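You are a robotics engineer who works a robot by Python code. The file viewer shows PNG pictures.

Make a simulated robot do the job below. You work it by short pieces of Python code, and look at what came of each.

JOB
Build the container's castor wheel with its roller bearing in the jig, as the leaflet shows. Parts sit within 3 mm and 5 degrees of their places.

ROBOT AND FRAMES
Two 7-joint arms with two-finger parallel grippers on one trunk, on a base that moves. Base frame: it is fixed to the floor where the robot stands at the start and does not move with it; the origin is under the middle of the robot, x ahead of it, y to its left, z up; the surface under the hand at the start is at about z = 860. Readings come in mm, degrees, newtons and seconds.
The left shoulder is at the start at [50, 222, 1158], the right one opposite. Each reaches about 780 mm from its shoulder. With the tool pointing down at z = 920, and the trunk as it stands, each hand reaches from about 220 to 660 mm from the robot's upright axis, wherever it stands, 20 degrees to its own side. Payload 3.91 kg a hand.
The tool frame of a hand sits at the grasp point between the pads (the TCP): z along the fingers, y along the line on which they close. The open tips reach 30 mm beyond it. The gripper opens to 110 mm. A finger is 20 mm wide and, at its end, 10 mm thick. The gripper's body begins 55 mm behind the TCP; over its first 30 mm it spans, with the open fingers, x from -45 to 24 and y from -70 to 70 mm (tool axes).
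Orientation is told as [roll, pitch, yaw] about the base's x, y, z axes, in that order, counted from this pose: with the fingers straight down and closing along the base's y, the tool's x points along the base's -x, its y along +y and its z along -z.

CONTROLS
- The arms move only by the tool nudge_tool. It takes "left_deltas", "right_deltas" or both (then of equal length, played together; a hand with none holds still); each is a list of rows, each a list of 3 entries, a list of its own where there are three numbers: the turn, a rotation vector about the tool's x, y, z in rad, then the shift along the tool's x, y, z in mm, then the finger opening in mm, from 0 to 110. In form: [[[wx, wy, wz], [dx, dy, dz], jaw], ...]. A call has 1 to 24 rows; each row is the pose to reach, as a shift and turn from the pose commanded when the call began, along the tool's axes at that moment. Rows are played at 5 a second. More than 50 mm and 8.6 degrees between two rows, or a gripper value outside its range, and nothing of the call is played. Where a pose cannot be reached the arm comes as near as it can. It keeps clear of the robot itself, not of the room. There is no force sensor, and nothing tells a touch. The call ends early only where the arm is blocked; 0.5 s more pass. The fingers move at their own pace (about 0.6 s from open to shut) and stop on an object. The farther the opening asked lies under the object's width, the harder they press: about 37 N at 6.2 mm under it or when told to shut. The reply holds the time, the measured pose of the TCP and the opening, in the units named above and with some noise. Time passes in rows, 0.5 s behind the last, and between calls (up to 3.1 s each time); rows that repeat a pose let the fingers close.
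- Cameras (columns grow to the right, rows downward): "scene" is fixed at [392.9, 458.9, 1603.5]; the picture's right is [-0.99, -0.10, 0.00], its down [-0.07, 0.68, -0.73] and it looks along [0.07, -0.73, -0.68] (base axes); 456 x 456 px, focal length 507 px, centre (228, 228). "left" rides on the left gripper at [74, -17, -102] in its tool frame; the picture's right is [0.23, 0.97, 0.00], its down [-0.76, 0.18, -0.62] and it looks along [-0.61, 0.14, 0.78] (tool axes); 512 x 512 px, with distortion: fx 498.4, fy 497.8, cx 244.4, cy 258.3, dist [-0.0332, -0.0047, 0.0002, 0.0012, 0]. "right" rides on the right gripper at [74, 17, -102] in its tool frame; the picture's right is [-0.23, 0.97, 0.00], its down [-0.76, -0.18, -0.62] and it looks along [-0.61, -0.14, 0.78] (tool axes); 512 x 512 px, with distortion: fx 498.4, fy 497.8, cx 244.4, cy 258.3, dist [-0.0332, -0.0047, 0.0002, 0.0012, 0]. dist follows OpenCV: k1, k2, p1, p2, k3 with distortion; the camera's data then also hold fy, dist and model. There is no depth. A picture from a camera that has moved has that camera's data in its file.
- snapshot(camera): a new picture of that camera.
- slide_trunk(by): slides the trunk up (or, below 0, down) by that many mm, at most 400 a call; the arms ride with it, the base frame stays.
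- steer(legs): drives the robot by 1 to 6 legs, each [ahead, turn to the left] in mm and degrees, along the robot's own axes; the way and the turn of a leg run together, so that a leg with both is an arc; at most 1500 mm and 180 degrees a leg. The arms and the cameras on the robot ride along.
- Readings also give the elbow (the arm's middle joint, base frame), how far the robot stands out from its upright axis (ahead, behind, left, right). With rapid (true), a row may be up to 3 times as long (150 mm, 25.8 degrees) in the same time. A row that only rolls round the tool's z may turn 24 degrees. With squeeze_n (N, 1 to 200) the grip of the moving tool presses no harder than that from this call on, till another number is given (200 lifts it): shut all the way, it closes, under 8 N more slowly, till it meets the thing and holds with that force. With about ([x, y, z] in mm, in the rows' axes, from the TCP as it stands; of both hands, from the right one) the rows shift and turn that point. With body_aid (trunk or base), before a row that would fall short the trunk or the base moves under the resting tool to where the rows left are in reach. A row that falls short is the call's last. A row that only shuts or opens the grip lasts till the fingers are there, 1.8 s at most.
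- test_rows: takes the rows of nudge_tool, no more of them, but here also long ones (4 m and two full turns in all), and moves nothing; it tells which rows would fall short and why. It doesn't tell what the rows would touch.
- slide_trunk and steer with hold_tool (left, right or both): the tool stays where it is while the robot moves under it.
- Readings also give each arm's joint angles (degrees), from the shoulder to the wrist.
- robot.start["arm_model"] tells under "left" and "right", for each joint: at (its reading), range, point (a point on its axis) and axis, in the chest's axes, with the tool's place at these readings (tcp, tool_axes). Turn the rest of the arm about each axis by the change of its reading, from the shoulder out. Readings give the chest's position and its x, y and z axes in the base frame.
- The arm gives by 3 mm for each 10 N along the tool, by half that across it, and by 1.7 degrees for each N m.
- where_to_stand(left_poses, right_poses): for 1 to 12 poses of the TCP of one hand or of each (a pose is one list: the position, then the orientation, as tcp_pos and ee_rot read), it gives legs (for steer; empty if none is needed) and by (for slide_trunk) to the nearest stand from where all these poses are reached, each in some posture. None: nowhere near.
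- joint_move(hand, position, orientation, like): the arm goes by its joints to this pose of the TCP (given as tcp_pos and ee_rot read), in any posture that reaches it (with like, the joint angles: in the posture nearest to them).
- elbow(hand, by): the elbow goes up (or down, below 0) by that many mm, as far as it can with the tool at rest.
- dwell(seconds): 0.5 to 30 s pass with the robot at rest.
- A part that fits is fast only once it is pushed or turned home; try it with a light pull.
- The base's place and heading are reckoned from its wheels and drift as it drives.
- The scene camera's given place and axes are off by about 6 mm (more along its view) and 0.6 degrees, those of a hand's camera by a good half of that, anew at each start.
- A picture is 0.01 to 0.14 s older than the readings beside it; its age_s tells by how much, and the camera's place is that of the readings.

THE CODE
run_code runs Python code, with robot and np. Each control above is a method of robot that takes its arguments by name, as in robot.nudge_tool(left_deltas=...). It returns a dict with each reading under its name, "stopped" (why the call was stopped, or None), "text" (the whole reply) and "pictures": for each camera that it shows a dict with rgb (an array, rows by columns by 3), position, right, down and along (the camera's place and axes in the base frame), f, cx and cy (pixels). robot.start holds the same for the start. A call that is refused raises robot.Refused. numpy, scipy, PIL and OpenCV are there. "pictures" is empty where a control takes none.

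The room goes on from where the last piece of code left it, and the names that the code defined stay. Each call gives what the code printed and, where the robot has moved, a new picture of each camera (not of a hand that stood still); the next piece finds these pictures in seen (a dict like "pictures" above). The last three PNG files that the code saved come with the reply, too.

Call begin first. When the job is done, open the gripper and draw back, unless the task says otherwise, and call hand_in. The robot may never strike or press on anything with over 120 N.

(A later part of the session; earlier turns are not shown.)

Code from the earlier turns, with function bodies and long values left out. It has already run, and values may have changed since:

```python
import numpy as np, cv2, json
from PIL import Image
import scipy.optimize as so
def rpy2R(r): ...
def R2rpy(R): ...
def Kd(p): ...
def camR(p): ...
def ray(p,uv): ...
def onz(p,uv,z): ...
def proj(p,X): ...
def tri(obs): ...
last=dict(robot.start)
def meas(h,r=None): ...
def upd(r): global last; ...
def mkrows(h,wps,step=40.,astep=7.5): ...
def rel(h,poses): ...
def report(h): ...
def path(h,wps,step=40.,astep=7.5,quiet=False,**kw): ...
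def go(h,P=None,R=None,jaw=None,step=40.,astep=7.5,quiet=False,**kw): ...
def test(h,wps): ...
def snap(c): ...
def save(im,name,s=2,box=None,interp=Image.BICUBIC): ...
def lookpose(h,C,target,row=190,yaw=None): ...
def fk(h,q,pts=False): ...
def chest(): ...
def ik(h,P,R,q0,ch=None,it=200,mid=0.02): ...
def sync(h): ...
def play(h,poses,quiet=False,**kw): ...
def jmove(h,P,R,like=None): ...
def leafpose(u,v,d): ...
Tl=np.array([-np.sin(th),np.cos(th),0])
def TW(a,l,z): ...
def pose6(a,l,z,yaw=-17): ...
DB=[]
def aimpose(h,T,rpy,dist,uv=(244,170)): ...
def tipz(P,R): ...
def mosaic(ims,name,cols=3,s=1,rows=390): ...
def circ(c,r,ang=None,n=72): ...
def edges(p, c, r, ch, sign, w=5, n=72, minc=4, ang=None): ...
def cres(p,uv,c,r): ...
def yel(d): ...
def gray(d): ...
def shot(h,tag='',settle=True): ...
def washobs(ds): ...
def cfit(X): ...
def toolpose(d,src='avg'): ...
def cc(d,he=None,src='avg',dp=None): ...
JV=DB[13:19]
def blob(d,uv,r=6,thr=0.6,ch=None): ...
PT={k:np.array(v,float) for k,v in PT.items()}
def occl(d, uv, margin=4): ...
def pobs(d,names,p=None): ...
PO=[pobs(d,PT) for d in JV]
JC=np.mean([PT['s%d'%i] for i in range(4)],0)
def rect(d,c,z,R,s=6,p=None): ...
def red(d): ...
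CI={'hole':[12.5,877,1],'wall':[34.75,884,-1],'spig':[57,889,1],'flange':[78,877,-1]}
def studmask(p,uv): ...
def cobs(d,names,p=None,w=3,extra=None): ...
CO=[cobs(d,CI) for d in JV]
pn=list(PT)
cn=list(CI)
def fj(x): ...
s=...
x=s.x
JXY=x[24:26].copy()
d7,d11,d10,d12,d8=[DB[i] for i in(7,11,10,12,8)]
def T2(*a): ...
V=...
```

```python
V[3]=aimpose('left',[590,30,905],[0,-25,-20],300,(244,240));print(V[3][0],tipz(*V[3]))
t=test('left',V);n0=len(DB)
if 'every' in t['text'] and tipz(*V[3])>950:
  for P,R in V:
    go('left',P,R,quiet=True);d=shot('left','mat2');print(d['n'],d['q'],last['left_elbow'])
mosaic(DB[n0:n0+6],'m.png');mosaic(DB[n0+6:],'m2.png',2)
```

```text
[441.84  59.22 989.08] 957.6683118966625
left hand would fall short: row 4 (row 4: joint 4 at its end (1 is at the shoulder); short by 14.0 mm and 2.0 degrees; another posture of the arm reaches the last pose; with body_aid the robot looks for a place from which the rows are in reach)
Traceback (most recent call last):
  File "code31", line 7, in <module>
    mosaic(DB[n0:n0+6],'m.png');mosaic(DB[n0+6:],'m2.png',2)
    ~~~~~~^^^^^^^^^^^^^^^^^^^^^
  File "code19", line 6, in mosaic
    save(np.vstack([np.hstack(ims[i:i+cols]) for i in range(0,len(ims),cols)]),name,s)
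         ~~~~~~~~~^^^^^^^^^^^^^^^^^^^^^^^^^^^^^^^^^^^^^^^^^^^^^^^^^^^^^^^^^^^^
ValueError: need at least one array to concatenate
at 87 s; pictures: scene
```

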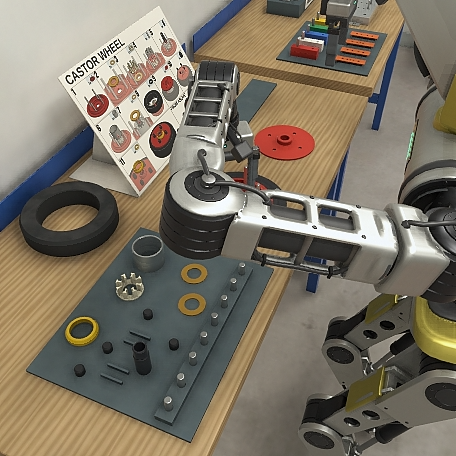

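```python
V[3]=aimpose('left',[585,35,905],[0,-25,25],290,(244,240));print(V[3][0],tipz(*V[3]))
V=[V[i] for i in(0,1,3,5,2,4,9,6,7,8)]
t=test('left',V);n0=len(DB)
if 'every' in t['text']:
  for P,R in V:
    go('left',P,R,quiet=True);d=shot('left','mat2');print(d['n'],d['q'],last['left_elbow'])
  mosaic(DB[n0:n0+6],'m.png');mosaic(DB[n0+6:],'m2.png',2)
```

```text
[466.84 -44.23 984.24] 952.8265328621926
every row is in reach
19 [ 98.2  33.1 -96.6  79.8  96.5 -94.   -9.1] [464.8, 89.2, 1194.2]
20 [ 97.7  49.5 -99.  113.3  81.7 -75.7  52.1] [428.7, 163.6, 1180.5]
21 [  99.9   59.5 -100.8  140.1   70.1  -97.4  119.5] [400.2, 210.9, 1182.4]
22 [102.6  51.5 -94.2  87.6 102.7 -95.9  91.3] [424.1, 176.6, 1196.8]
23 [ 100.8   56.8  -91.3   92.8   98.4 -102.3   23.5] [408.4, 201.2, 1191.3]
24 [  99.4   57.9  -89.6   88.6   90.6 -101.4  -54.8] [405.4, 203.1, 1187.4]
25 [  99.7   82.8  -82.9  119.5   99.6 -103.8  -47.3] [304.6, 283.1, 1173.0]
26 [ 104.6   63.9  -90.6  109.7  109.2 -112.1   36. ] [381.9, 226.2, 1195.6]
27 [ 104.9   42.3  -90.   110.9  116.7 -103.6   58.3] [439.8, 135.5, 1212.5]
28 [ 99.2  61.1 -81.8 127.7 103.9 -99.9 -16.9] [393.6, 218.7, 1193.1]
at 111 s; pictures: scene, left, m.png, m2.png
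```

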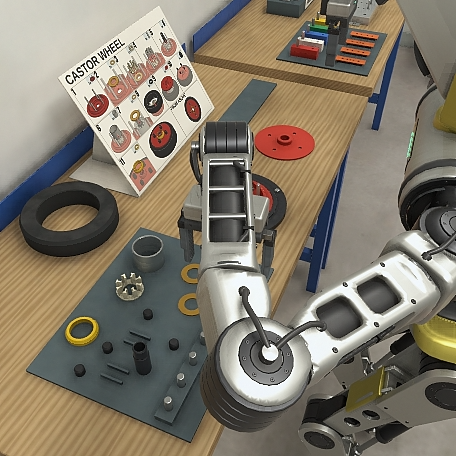

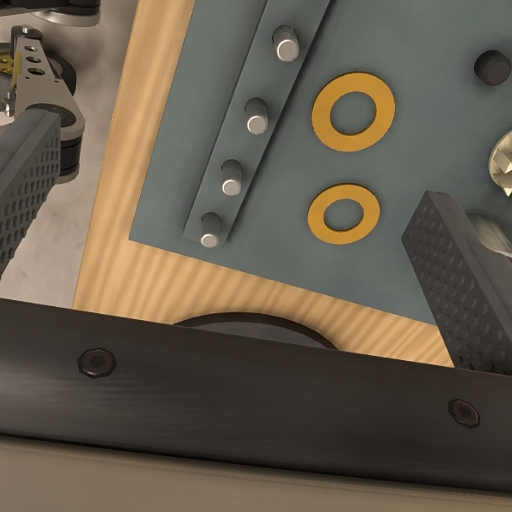

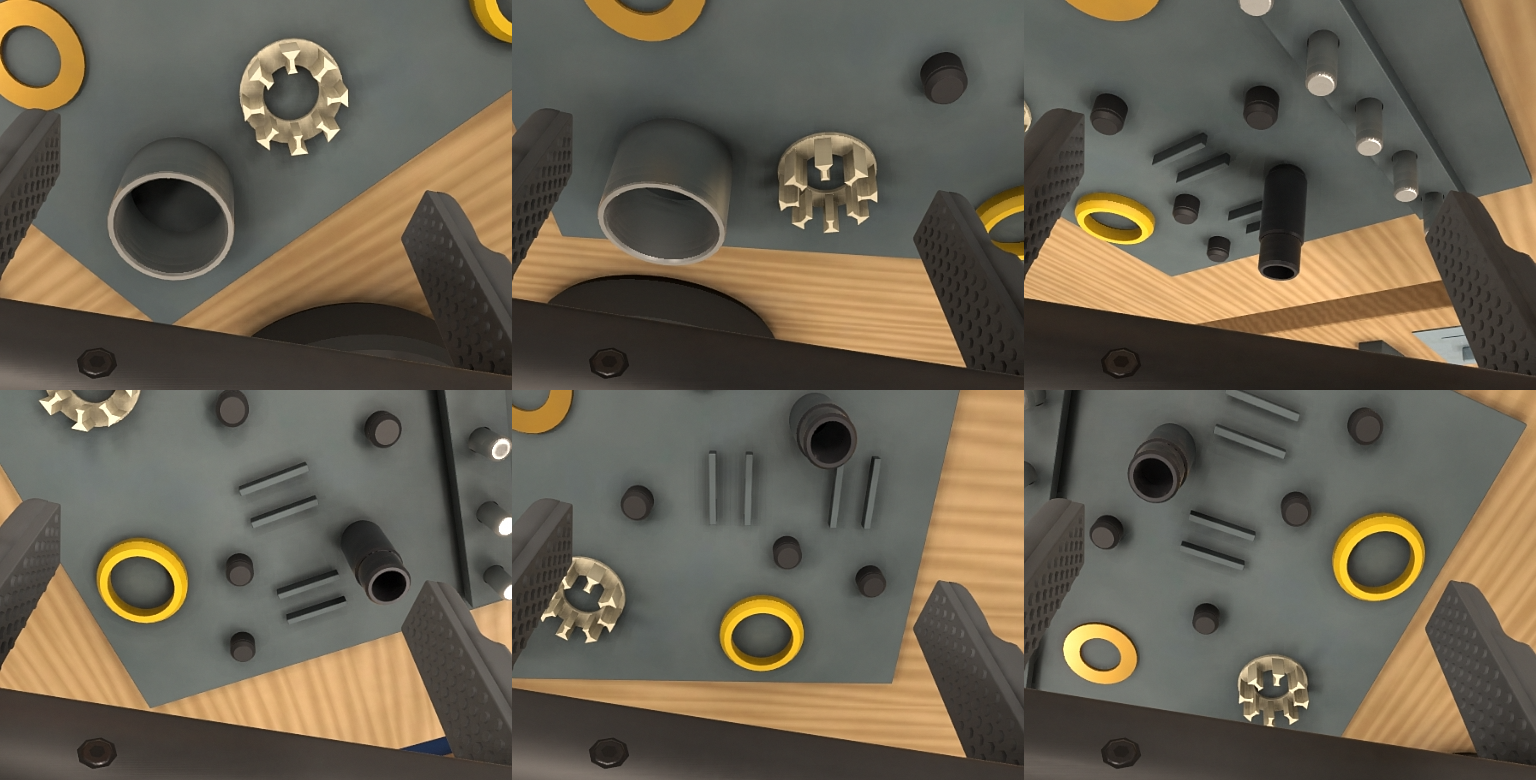

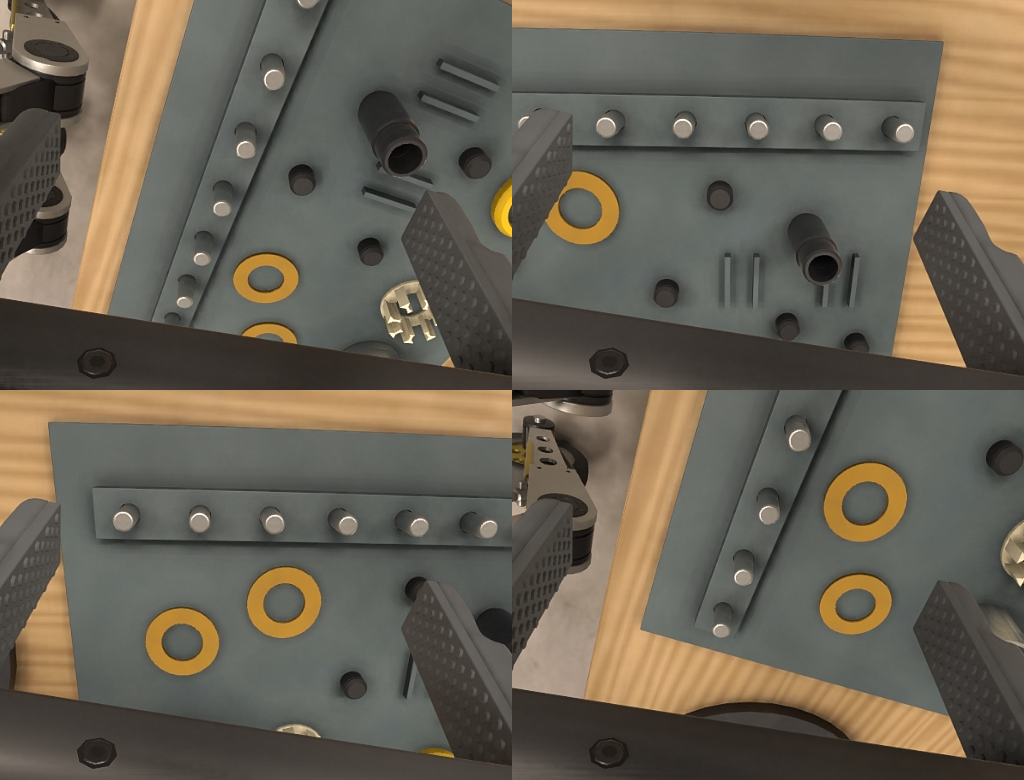

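```python
def bright(d,name,g=0.6,**k):
    save((255*(d['rgb']/255.)**g).astype(np.uint8),name,**k)
bright(DB[19],'a.png',s=5,box=(90,25,370,295),g=.8);bright(DB[20],'b.png',s=4,box=(70,40,470,280),g=.8);bright(DB[21],'c.png',s=4,box=(40,20,420,290))
SLt=T2((DB[21],(255,271)),(DB[22],(388,195)),(DB[23],(318,52)),(DB[24],(130,88)),(DB[25],(405,156)),(DB[26],(311,266)))
RAt=T2((DB[19],(171,226)),(DB[20],(150,223)),(d11,(110,249)),(d10,(268,247)),(d12,(195,287)))
RIt=T2((DB[22],(142,193)),(DB[23],(250,247)),(DB[24],(355,169)),(DB[21],(91,221)))
CAP=[T2((DB[22],(385,40)),(DB[25],(302,183)),(DB[26],(208,197)),(DB[24],(80,144))),
T2((DB[22],(231,21)),(DB[23],(123,116)),(DB[24],(182,231)),(DB[25],(371,254))),
T2((DB[22],(240,184)),(DB[23],(276,167)),(DB[24],(273,122)),(DB[25],(477,165))),
T2((DB[22],(243,260)),(DB[23],(361,195)),(DB[24],(343,37)))]
RO=[]
for i in range(8):
    X=np.array([431.5,-177.5,901])+Tl*42*i;ob=[]
    for d in DB[25:29]+[DB[12],DB[8]]:
        u=proj(cc(d),X)
        if 12<u[0]<500 and 12<u[1]<500 and not occl(d,u,10)[0]:
            b=blob(d,u,r=11,thr=.7)
            if b is not None: ob.append((cc(d),b))
    X,r=tri(ob);print(i,X,r);RO.append(X)
```

```text
[572.23  37.08 930.37] [array([ 0.6, -0.5]), array([-1.2, -0.2]), array([ 0.6, -1.2]), array([-0.1, -0.4]), array([-1.2,  1.2]), array([1. , 1.4])]
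[ 613.73 -199.38  908.14] [array([-0.3,  2.3]), array([-0. ,  0.7]), array([ 1. , -0.5]), array([ 0.7, -0.8]), array([-0.5, -0.3])]
[695.41 -23.5  871.17] [array([-0.5,  0.2]), array([ 0.2, -1.2]), array([0.7, 1.1]), array([0.5, 0.1])]
[531.04 -11.38 876.28] [array([-0.6,  0.2]), array([-0.6,  0.1]), array([ 1.1, -0.5]), array([0.4, 1. ])]
[588.95 -68.22 875.79] [array([-0. , -1.4]), array([ 1.7, -1.2]), array([0.5, 0.6]), array([0.5, 0.5])]
[641.54   6.86 877.16] [array([-0.7, -0.4]), array([ 0.7, -1.5]), array([ 0. , -0.6]), array([0.8, 1.1])]
[674.46  52.95 876.93] [array([-0.5,  0.4]), array([ 0.2, -0.8]), array([-0.1,  0.5])]
0 [ 429.18 -177.09  902.19] [array([1.7, 2.7]), array([-0.9,  1.5]), array([-0.4, -0.8]), array([ 0.4, -1.4])]
1 [ 441.73 -137.03  902.25] [array([1.6, 2.7]), array([-1.1,  1.5]), array([-0.3, -1.1]), array([ 0.3, -1.1])]
2 [454.02 -96.92 901.58] [array([-1.1,  0. ]), array([1.9, 2. ]), array([1.8, 3.1]), array([-0.2, -1.4]), array([ 0.5, -1.9])]
3 [466.33 -56.84 902.23] [array([-1.4,  0.7]), array([0.9, 4. ]), array([ 2.3, -1.5]), array([2.3, 3.5]), array([-0.2, -2.4]), array([ 0.6, -1.8])]
4 [478.8  -16.91 901.97] [array([-1.2,  0.8]), array([1. , 3.8]), array([ 1.4, -1.4]), array([-1., -2.])]
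5 [491.26  23.32 900.3 ] [array([1.9, 1.5]), array([1.1, 1.4]), array([-0.2, -3.6])]
6 [503.56  63.57 896.83] [array([1.4, 0.6]), array([ 0.1, -1.4])]
7 [ 465.85   43.97 1093.78] [array([-0.,  0.])]
at 111 s; pictures: a.png, b.png, c.png
```

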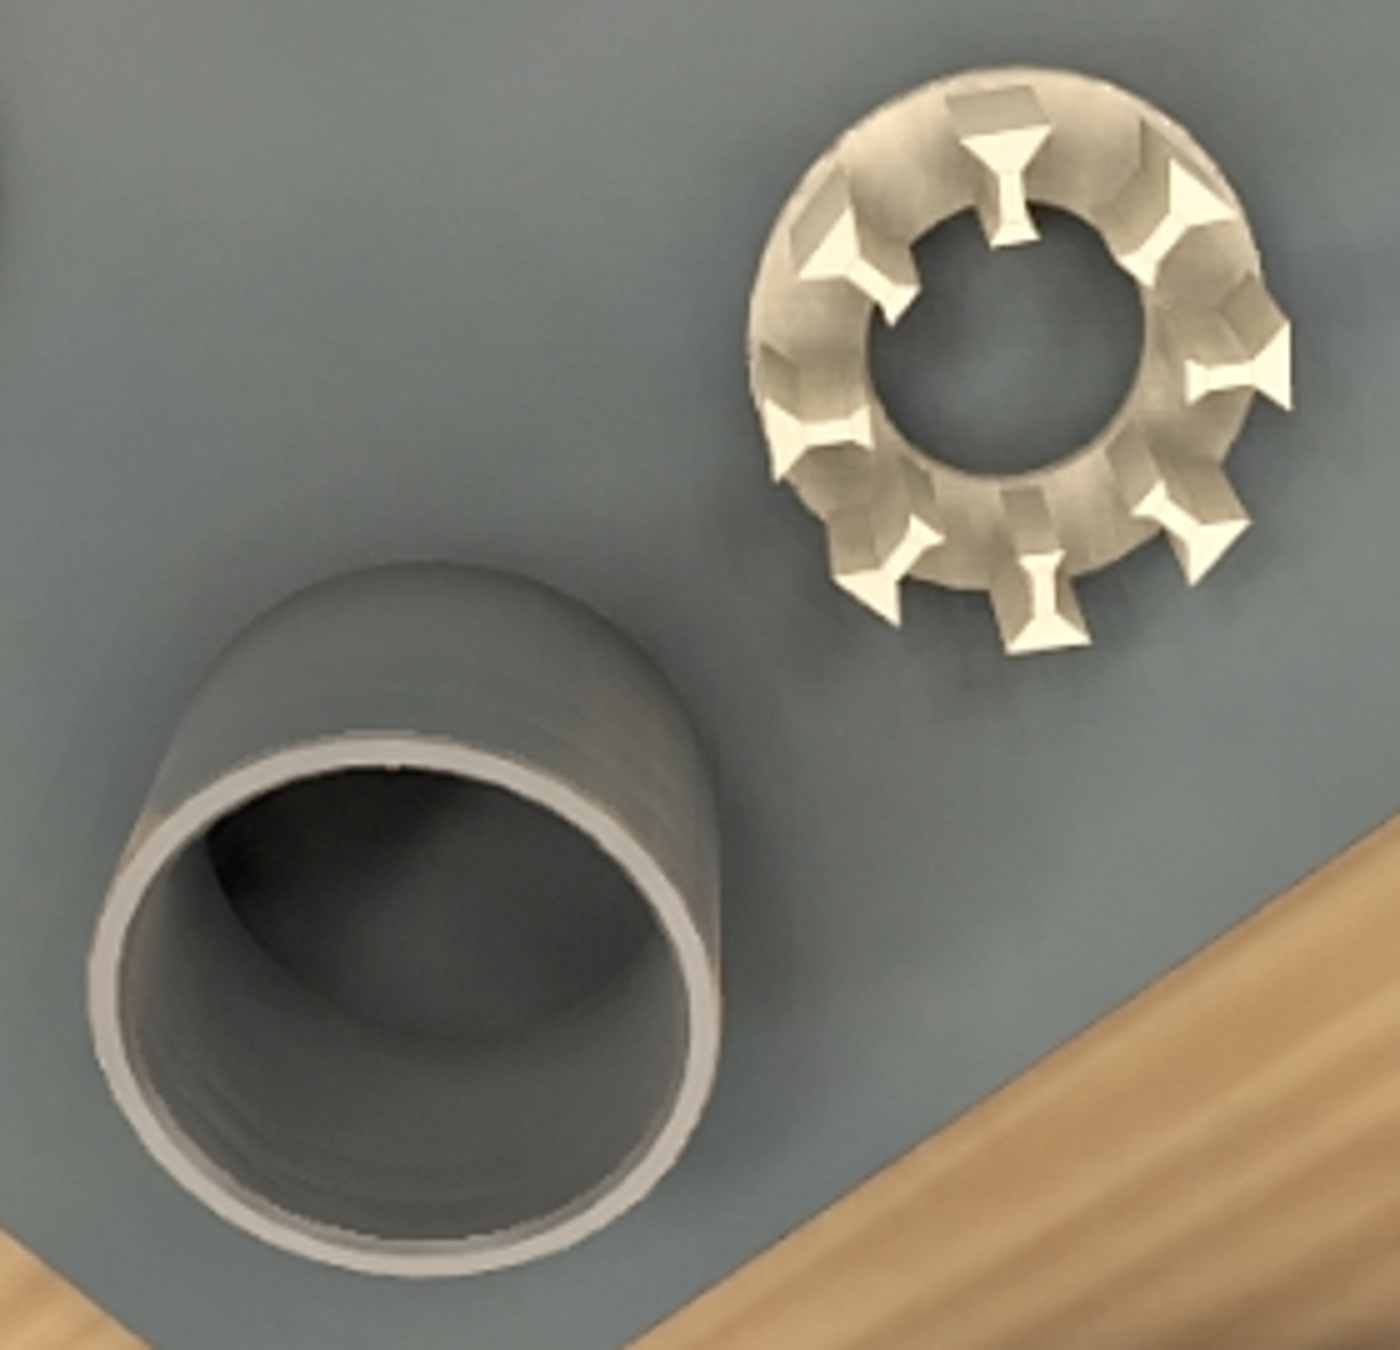

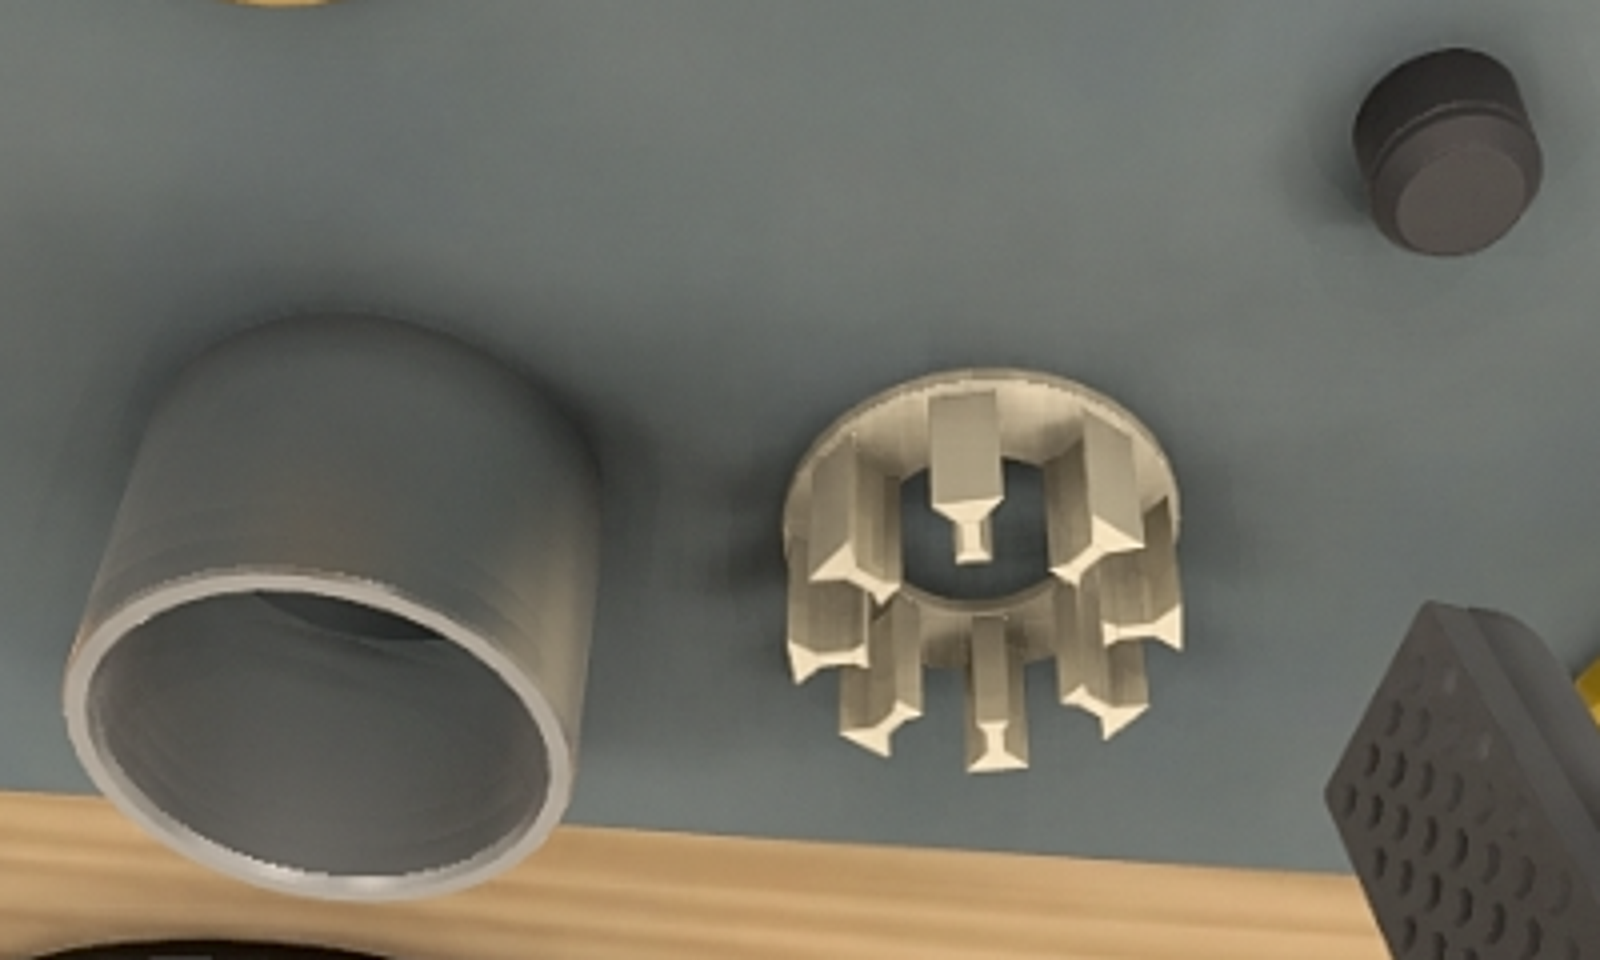

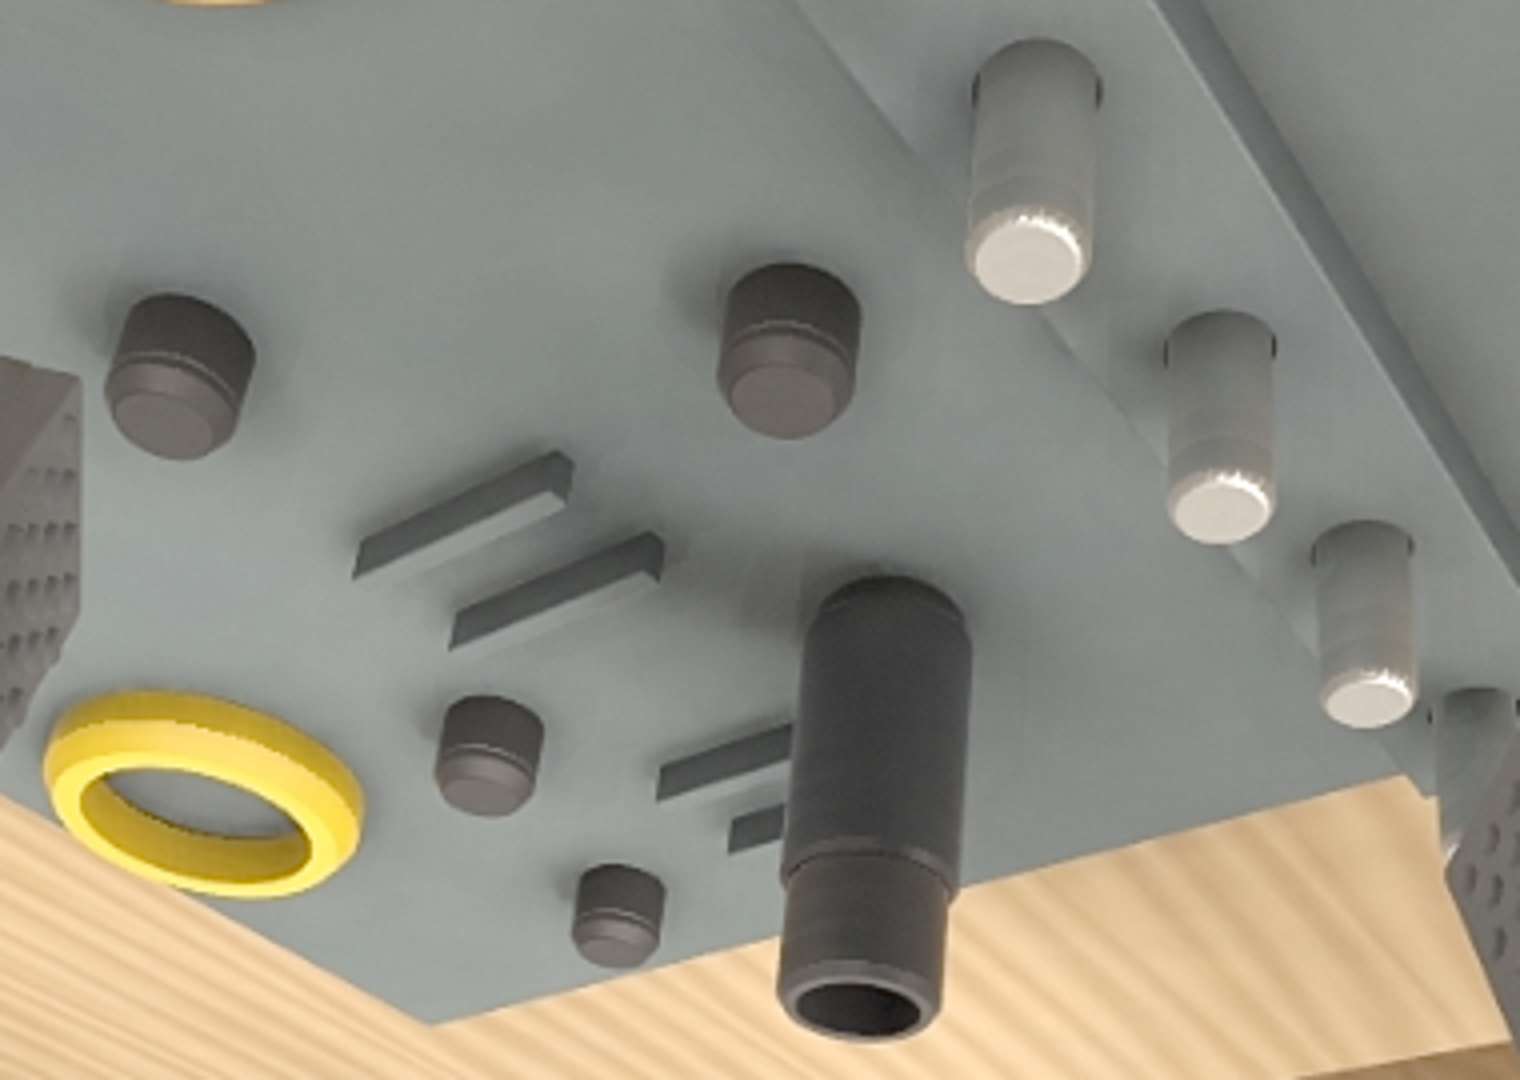

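```python
for d in DB[12:]: print(d['n'],d['chest'][0],toolpose(d,'fk')[0]-d['P'],d['cP']-d['P'])
print(last['text'])
```

```text
12 [  71.8 -187.9 1156.7] [0.15 1.33 0.23] [-2.06  1.46 -0.75]
13 [  70.8 -188.  1155.6] [ 0.12 -0.87  1.51] [ 0.71 -1.63 -0.83]
14 [  71.8 -187.3 1156.2] [ 1.37 -0.1   0.24] [ 0.21 -1.5  -1.7 ]
15 [  71.4 -188.1 1157.5] [ 0.35 -0.35 -0.17] [-1.17 -0.57  0.33]
16 [  71.4 -188.1 1157.3] [0.49 1.2  0.01] [-0.67  0.44  0.7 ]
17 [  71.4 -188.1 1157.5] [ 0.84  0.68 -0.15] [-1.15  0.85 -0.2 ]
18 [  70.9 -188.7 1156.2] [0.84 1.45 1.88] [0.34 0.97 0.2 ]
19 [  70.3 -187.4 1158.4] [ 1.31 -0.72 -1.13] [ 0.45 -1.95  0.6 ]
20 [  70.5 -188.5 1158.6] [ 0.2   0.47 -0.79] [-0.72 -0.87  0.85]
21 [  70.5 -188.5 1158.2] [-0.75  0.04  0.62] [-1.66 -1.63  0.44]
22 [  71.4 -189.2 1157. ] [1.41 0.69 1.21] [ 0.13  0.65 -0.46]
23 [  70.3 -187.8 1159.4] [-0.53  1.23 -0.27] [-1.36 -0.23  0.44]
24 [  70.3 -187.8 1159.6] [ 1.39  0.71 -1.33] [ 0.14 -0.77 -0.76]
25 [  70.3 -187.8 1159.6] [ 1.47  0.61 -0.66] [ 0.77 -0.01  0.28]
26 [  70.3 -187.8 1159.6] [ 0.44  0.93 -0.3 ] [-1.53 -0.36 -0.43]
27 [  70.9 -189.7 1154.5] [1.72 0.88 3.05] [ 1.17 -0.36 -0.13]
28 [  71.6 -187.2 1160.7] [ 0.57  0.52 -2.66] [ 0.17 -0.01 -0.62]
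taken
at 111 s; pictures: none, as the robot has not moved
```

```python
W0=[np.array([522.3,-175.65,868.5]),np.array([515.3,-101.6,868.5])]
def wfit(d,c0,p=None,w=6):
    p=p or cc(d);out=[]
    for r,sg in((25.15,-1),(13.8,1)):
        uv,a=edges(p,c0,r,yel(d),sg,w=w,minc=10)
        if len(uv): uv=uv[~occl(d,uv)]
        out.append(uv)
    return out
for d in DB[:13]+DB[19:29]:
    for k in(0,1):
        o=wfit(d,W0[k])
        if len(o[0])>40:
            c,r=cfit(onz(cc(d),o[0],W0[k][2]));c2,r2=cfit(onz(cc(d),o[1],W0[k][2]));print(d['n'],k,c-W0[k][:2],round(r,2),c2-W0[k][:2],round(r2,2),R2rpy(d['R']).round())
```

```text
0 0 [ 0.28 -0.5 ] 25.22 [ 0.16 -0.46] 13.83 [ -0.  -0. -28.]
0 1 [ 0.2  -0.34] 25.19 [ 0.03 -0.3 ] 13.84 [ -0.  -0. -28.]
1 0 [ 0.04 -0.26] 25.13 [-0.05 -0.22] 13.91 [ -0.  20. -28.]
1 1 [-0.08 -0.11] 25.12 [-0.15 -0.12] 13.94 [ -0.  20. -28.]
2 0 [-0.07  0.37] 25.17 [-0.09  0.54] 13.81 [  0.  10. -80.]
2 1 [-0.1   0.39] 25.1 [-0.17  0.49] 13.89 [  0.  10. -80.]
3 0 [0.11 0.05] 25.05 [0.12 0.17] 13.82 [  -0.    5. -120.]
3 1 [-0.04 -0.19] 25.03 [-0.03 -0.14] 13.92 [  -0.    5. -120.]
4 0 [-0.35 -0.03] 25.07 [-0.49  0.04] 13.75 [ 15.   5. -60.]
4 1 [-0.42 -0.25] 25.05 [-0.63 -0.19] 13.76 [ 15.   5. -60.]
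5 0 [-0.19 -0.09] 25.08 [-0.32 -0.17] 13.84 [-0.  5. 30.]
5 1 [-0.17 -0.18] 25.12 [-0.3 -0.3] 13.8 [-0.  5. 30.]
6 0 [-0.38  0.27] 25.13 [-0.49  0.35] 13.84 [-15.  10.  -0.]
6 1 [-0.5   0.23] 25.09 [-0.63  0.25] 13.86 [-15.  10.  -0.]
7 0 [0.3 0.3] 25.12 [0.2  0.39] 13.75 [ -0.   0. -28.]
7 1 [0.25 0.23] 25.12 [0.15 0.25] 13.78 [ -0.   0. -28.]
8 0 [ 0.02 -0.14] 25.15 [-0.27 -0.05] 13.56 [ -0.   0. -28.]
8 1 [-0.04 -0.29] 25.17 [-0.28 -0.26] 13.62 [ -0.   0. -28.]
9 0 [ 0.85 -0.02] 25.25 [0.66 0.03] 13.85 [  0.  -0. -28.]
9 1 [0.76 0.26] 25.23 [0.58 0.28] 13.87 [  0.  -0. -28.]
10 0 [0.16 0.18] 25.13 [0.04 0.19] 13.8 [  0.   0. -28.]
10 1 [0.15 0.16] 25.13 [0.01 0.15] 13.82 [  0.   0. -28.]
11 0 [ 0.53 -0.59] 25.17 [ 0.41 -0.51] 13.8 [  0.   0. -28.]
11 1 [ 0.55 -0.53] 25.14 [ 0.41 -0.46] 13.83 [  0.   0. -28.]
12 0 [ 0.2  -0.05] 25.26 [-0.18  0.11] 13.58 [ -0. -15. -28.]
12 1 [0.27 0.02] 25.26 [0.   0.11] 13.72 [ -0. -15. -28.]
24 1 [-1.26  0.35] 25.27 [-0.77  0.42] 13.65 [   0.    5. -100.]
25 1 [-0.62  0.36] 25.14 [-0.68  0.63] 13.62 [   0.    0. -100.]
26 1 [-1.1  -1.12] 25.15 [-1.06 -0.87] 13.71 [  0.  15. -28.]
27 0 [ 0.52 -1.28] 25.23 [ 0.38 -1.27] 13.84 [  0.  15. -28.]
27 1 [ 0.34 -1.1 ] 25.2 [ 0.2 -1.1] 13.84 [  0.  15. -28.]
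28 0 [-0.06  0.67] 25.09 [-0.18  0.92] 13.64 [  -0.   -0. -100.]
28 1 [0.03 0.34] 25.05 [-0.07  0.49] 13.75 [  -0.   -0. -100.]
at 111 s; pictures: none, as the robot has not moved
```

```python
T2((DB[22],(151,316)),(DB[23],(381,292)),(DB[24],(502,34)),(DB[21],(148,275.5)))
T2((DB[27],(49,32)),(DB[28],(129,239)),(DB[8],(129,105)))
T2((DB[7],(97,247)),(DB[10],(166,278)),(DB[20],(50,235)),(DB[12],(119,283)))
save(DB[9]['rgb'][30:220,90:390],'a.png',5)
im=DB[21]['rgb'];save(DB[20]['rgb'][0:60,60:210],'b.png',8)
```

```text
[765.29  57.39 864.05] [array([-0.4,  0.5]), array([-0.9, -0.2]), array([0.2, 0.1]), array([0.8, 0.1])]
[ 369.53 -207.09  862.58] [array([1.5, 0.2]), array([-0.4, -0.3]), array([-1.3,  0.5])]
[ 656.15 -296.21  864.45] [array([-0.6,  0. ]), array([-0. , -0.2]), array([0.4, 0.1]), array([0.4, 0.1])]
at 111 s; pictures: a.png, b.png
```

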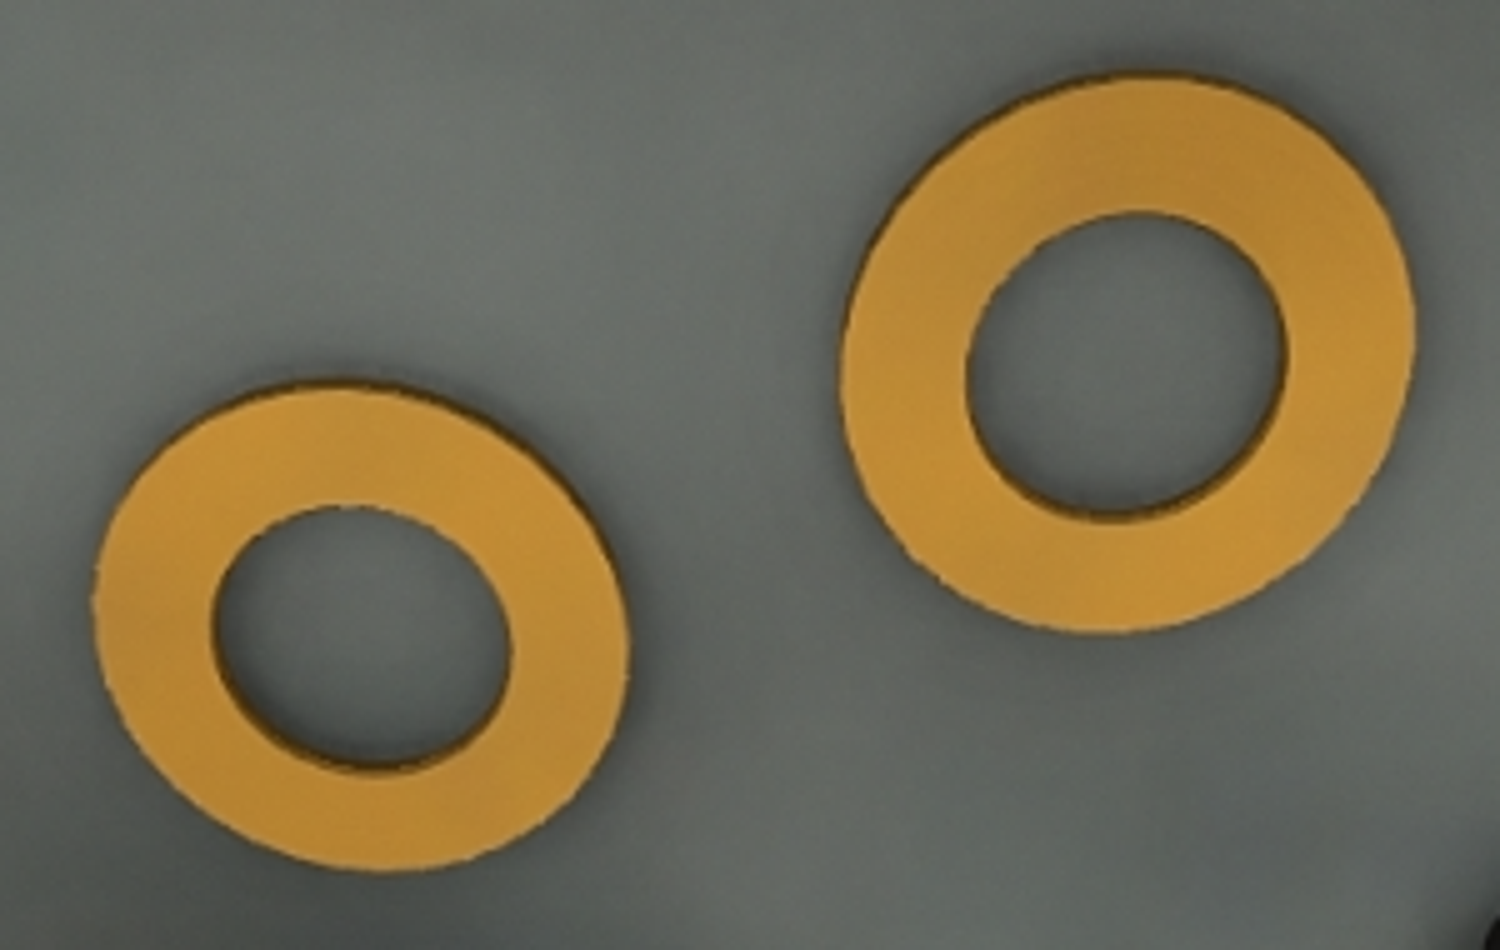

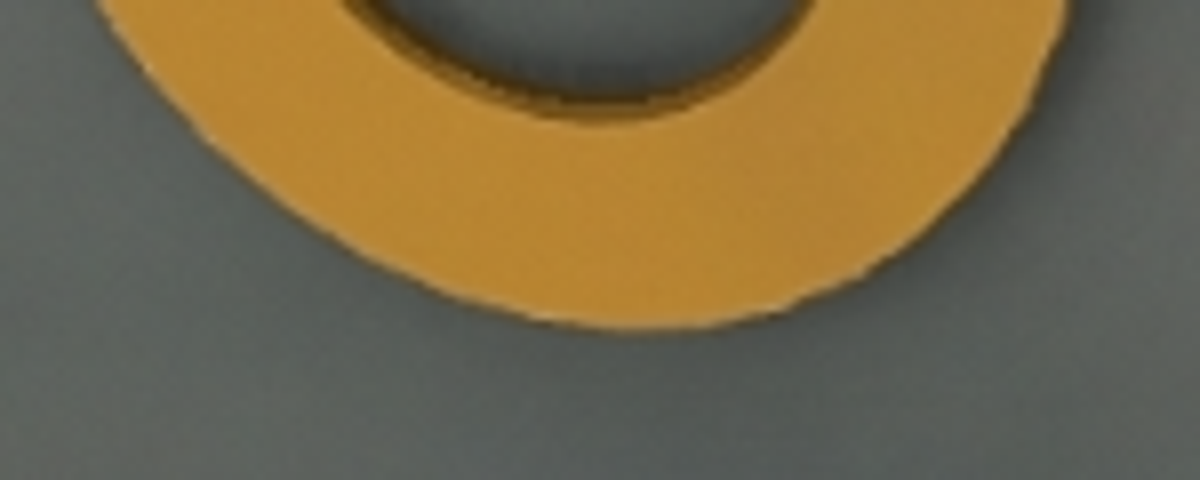

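```python
go('left',[520,-140,1040],rpy2R([0,0,-28]))
n0=len(DB)
for j in(110,70,40,15,0):
    go('left',jaw=j,quiet=True);upd(robot.dwell(seconds=0.8));d=shot('left','fing');print(d['n'],d['jaw'])
def tproj(d,X,he=None):
    p=cc(d,he);return proj(p,p['tP']+np.array(X,float)@p['tR'].T)
def ann(d,pts=(),lines=(),box=(0,0,512,512),s=3,g=1.,col=(0,255,0)):
    im=(255*(d['rgb']/255.)**g).astype(np.uint8)[box[1]:box[3],box[0]:box[2]]
    im=np.ascontiguousarray(np.array(Image.fromarray(im).resize((int(im.shape[1]*s),int(im.shape[0]*s)),Image.BICUBIC)))
    tf=lambda u:((np.array(u,float).reshape(-1,2)-box[:2]+.5)*s-.5)
    for q in tf(pts): cv2.circle(im,tuple((q*16).astype(int).tolist()),24,col,-1,cv2.LINE_AA,4)
    for i,l in enumerate(lines):
        for q in tf(l): cv2.circle(im,tuple((q*16).astype(int).tolist()),12,[(0,255,0),(0,255,255),(255,255,0),(255,0,255),(80,120,255)][i%5],-1,cv2.LINE_AA,4)
    return im
ims=[]
for d in DB[n0:]:
    w=d['jaw']/2;u=tproj(d,[[x,y,30] for x in(10,-10) for y in(-w,w)]);print(u.ravel())
    ims.append(ann(d,u,box=(0,80,512,300),s=3,g=.6))
save(np.vstack(ims[:2]),'a.png',1);save(np.vstack([i[:,300:1100] for i in ims[2:]]),'b.png',1)
```

```text
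left pos [ 521.  -139.4 1040.6] rot [ -0.2   0.3 -27.5] jaw 110.3 | err [1.  0.6 0.6] [-0.04  0.36  0.5 ] t 113.4
29 110.3
30 69.9
31 40.0
32 14.9
33 0.3
[ 62.53 113.44 422.35 187.01  62.26 174.19 396.62 237.05]
[133.73 127.67 362.05 174.4  128.02 186.43 340.15 226.32]
[185.01 138.02 315.74 164.79 175.48 195.3  296.93 218.14]
[227.07 146.58 275.78 156.55 214.47 202.61 259.72 211.12]
[251.1  151.49 252.09 151.69 236.78 206.81 237.69 206.98]
at 123 s; pictures: scene, left, a.png, b.png
```

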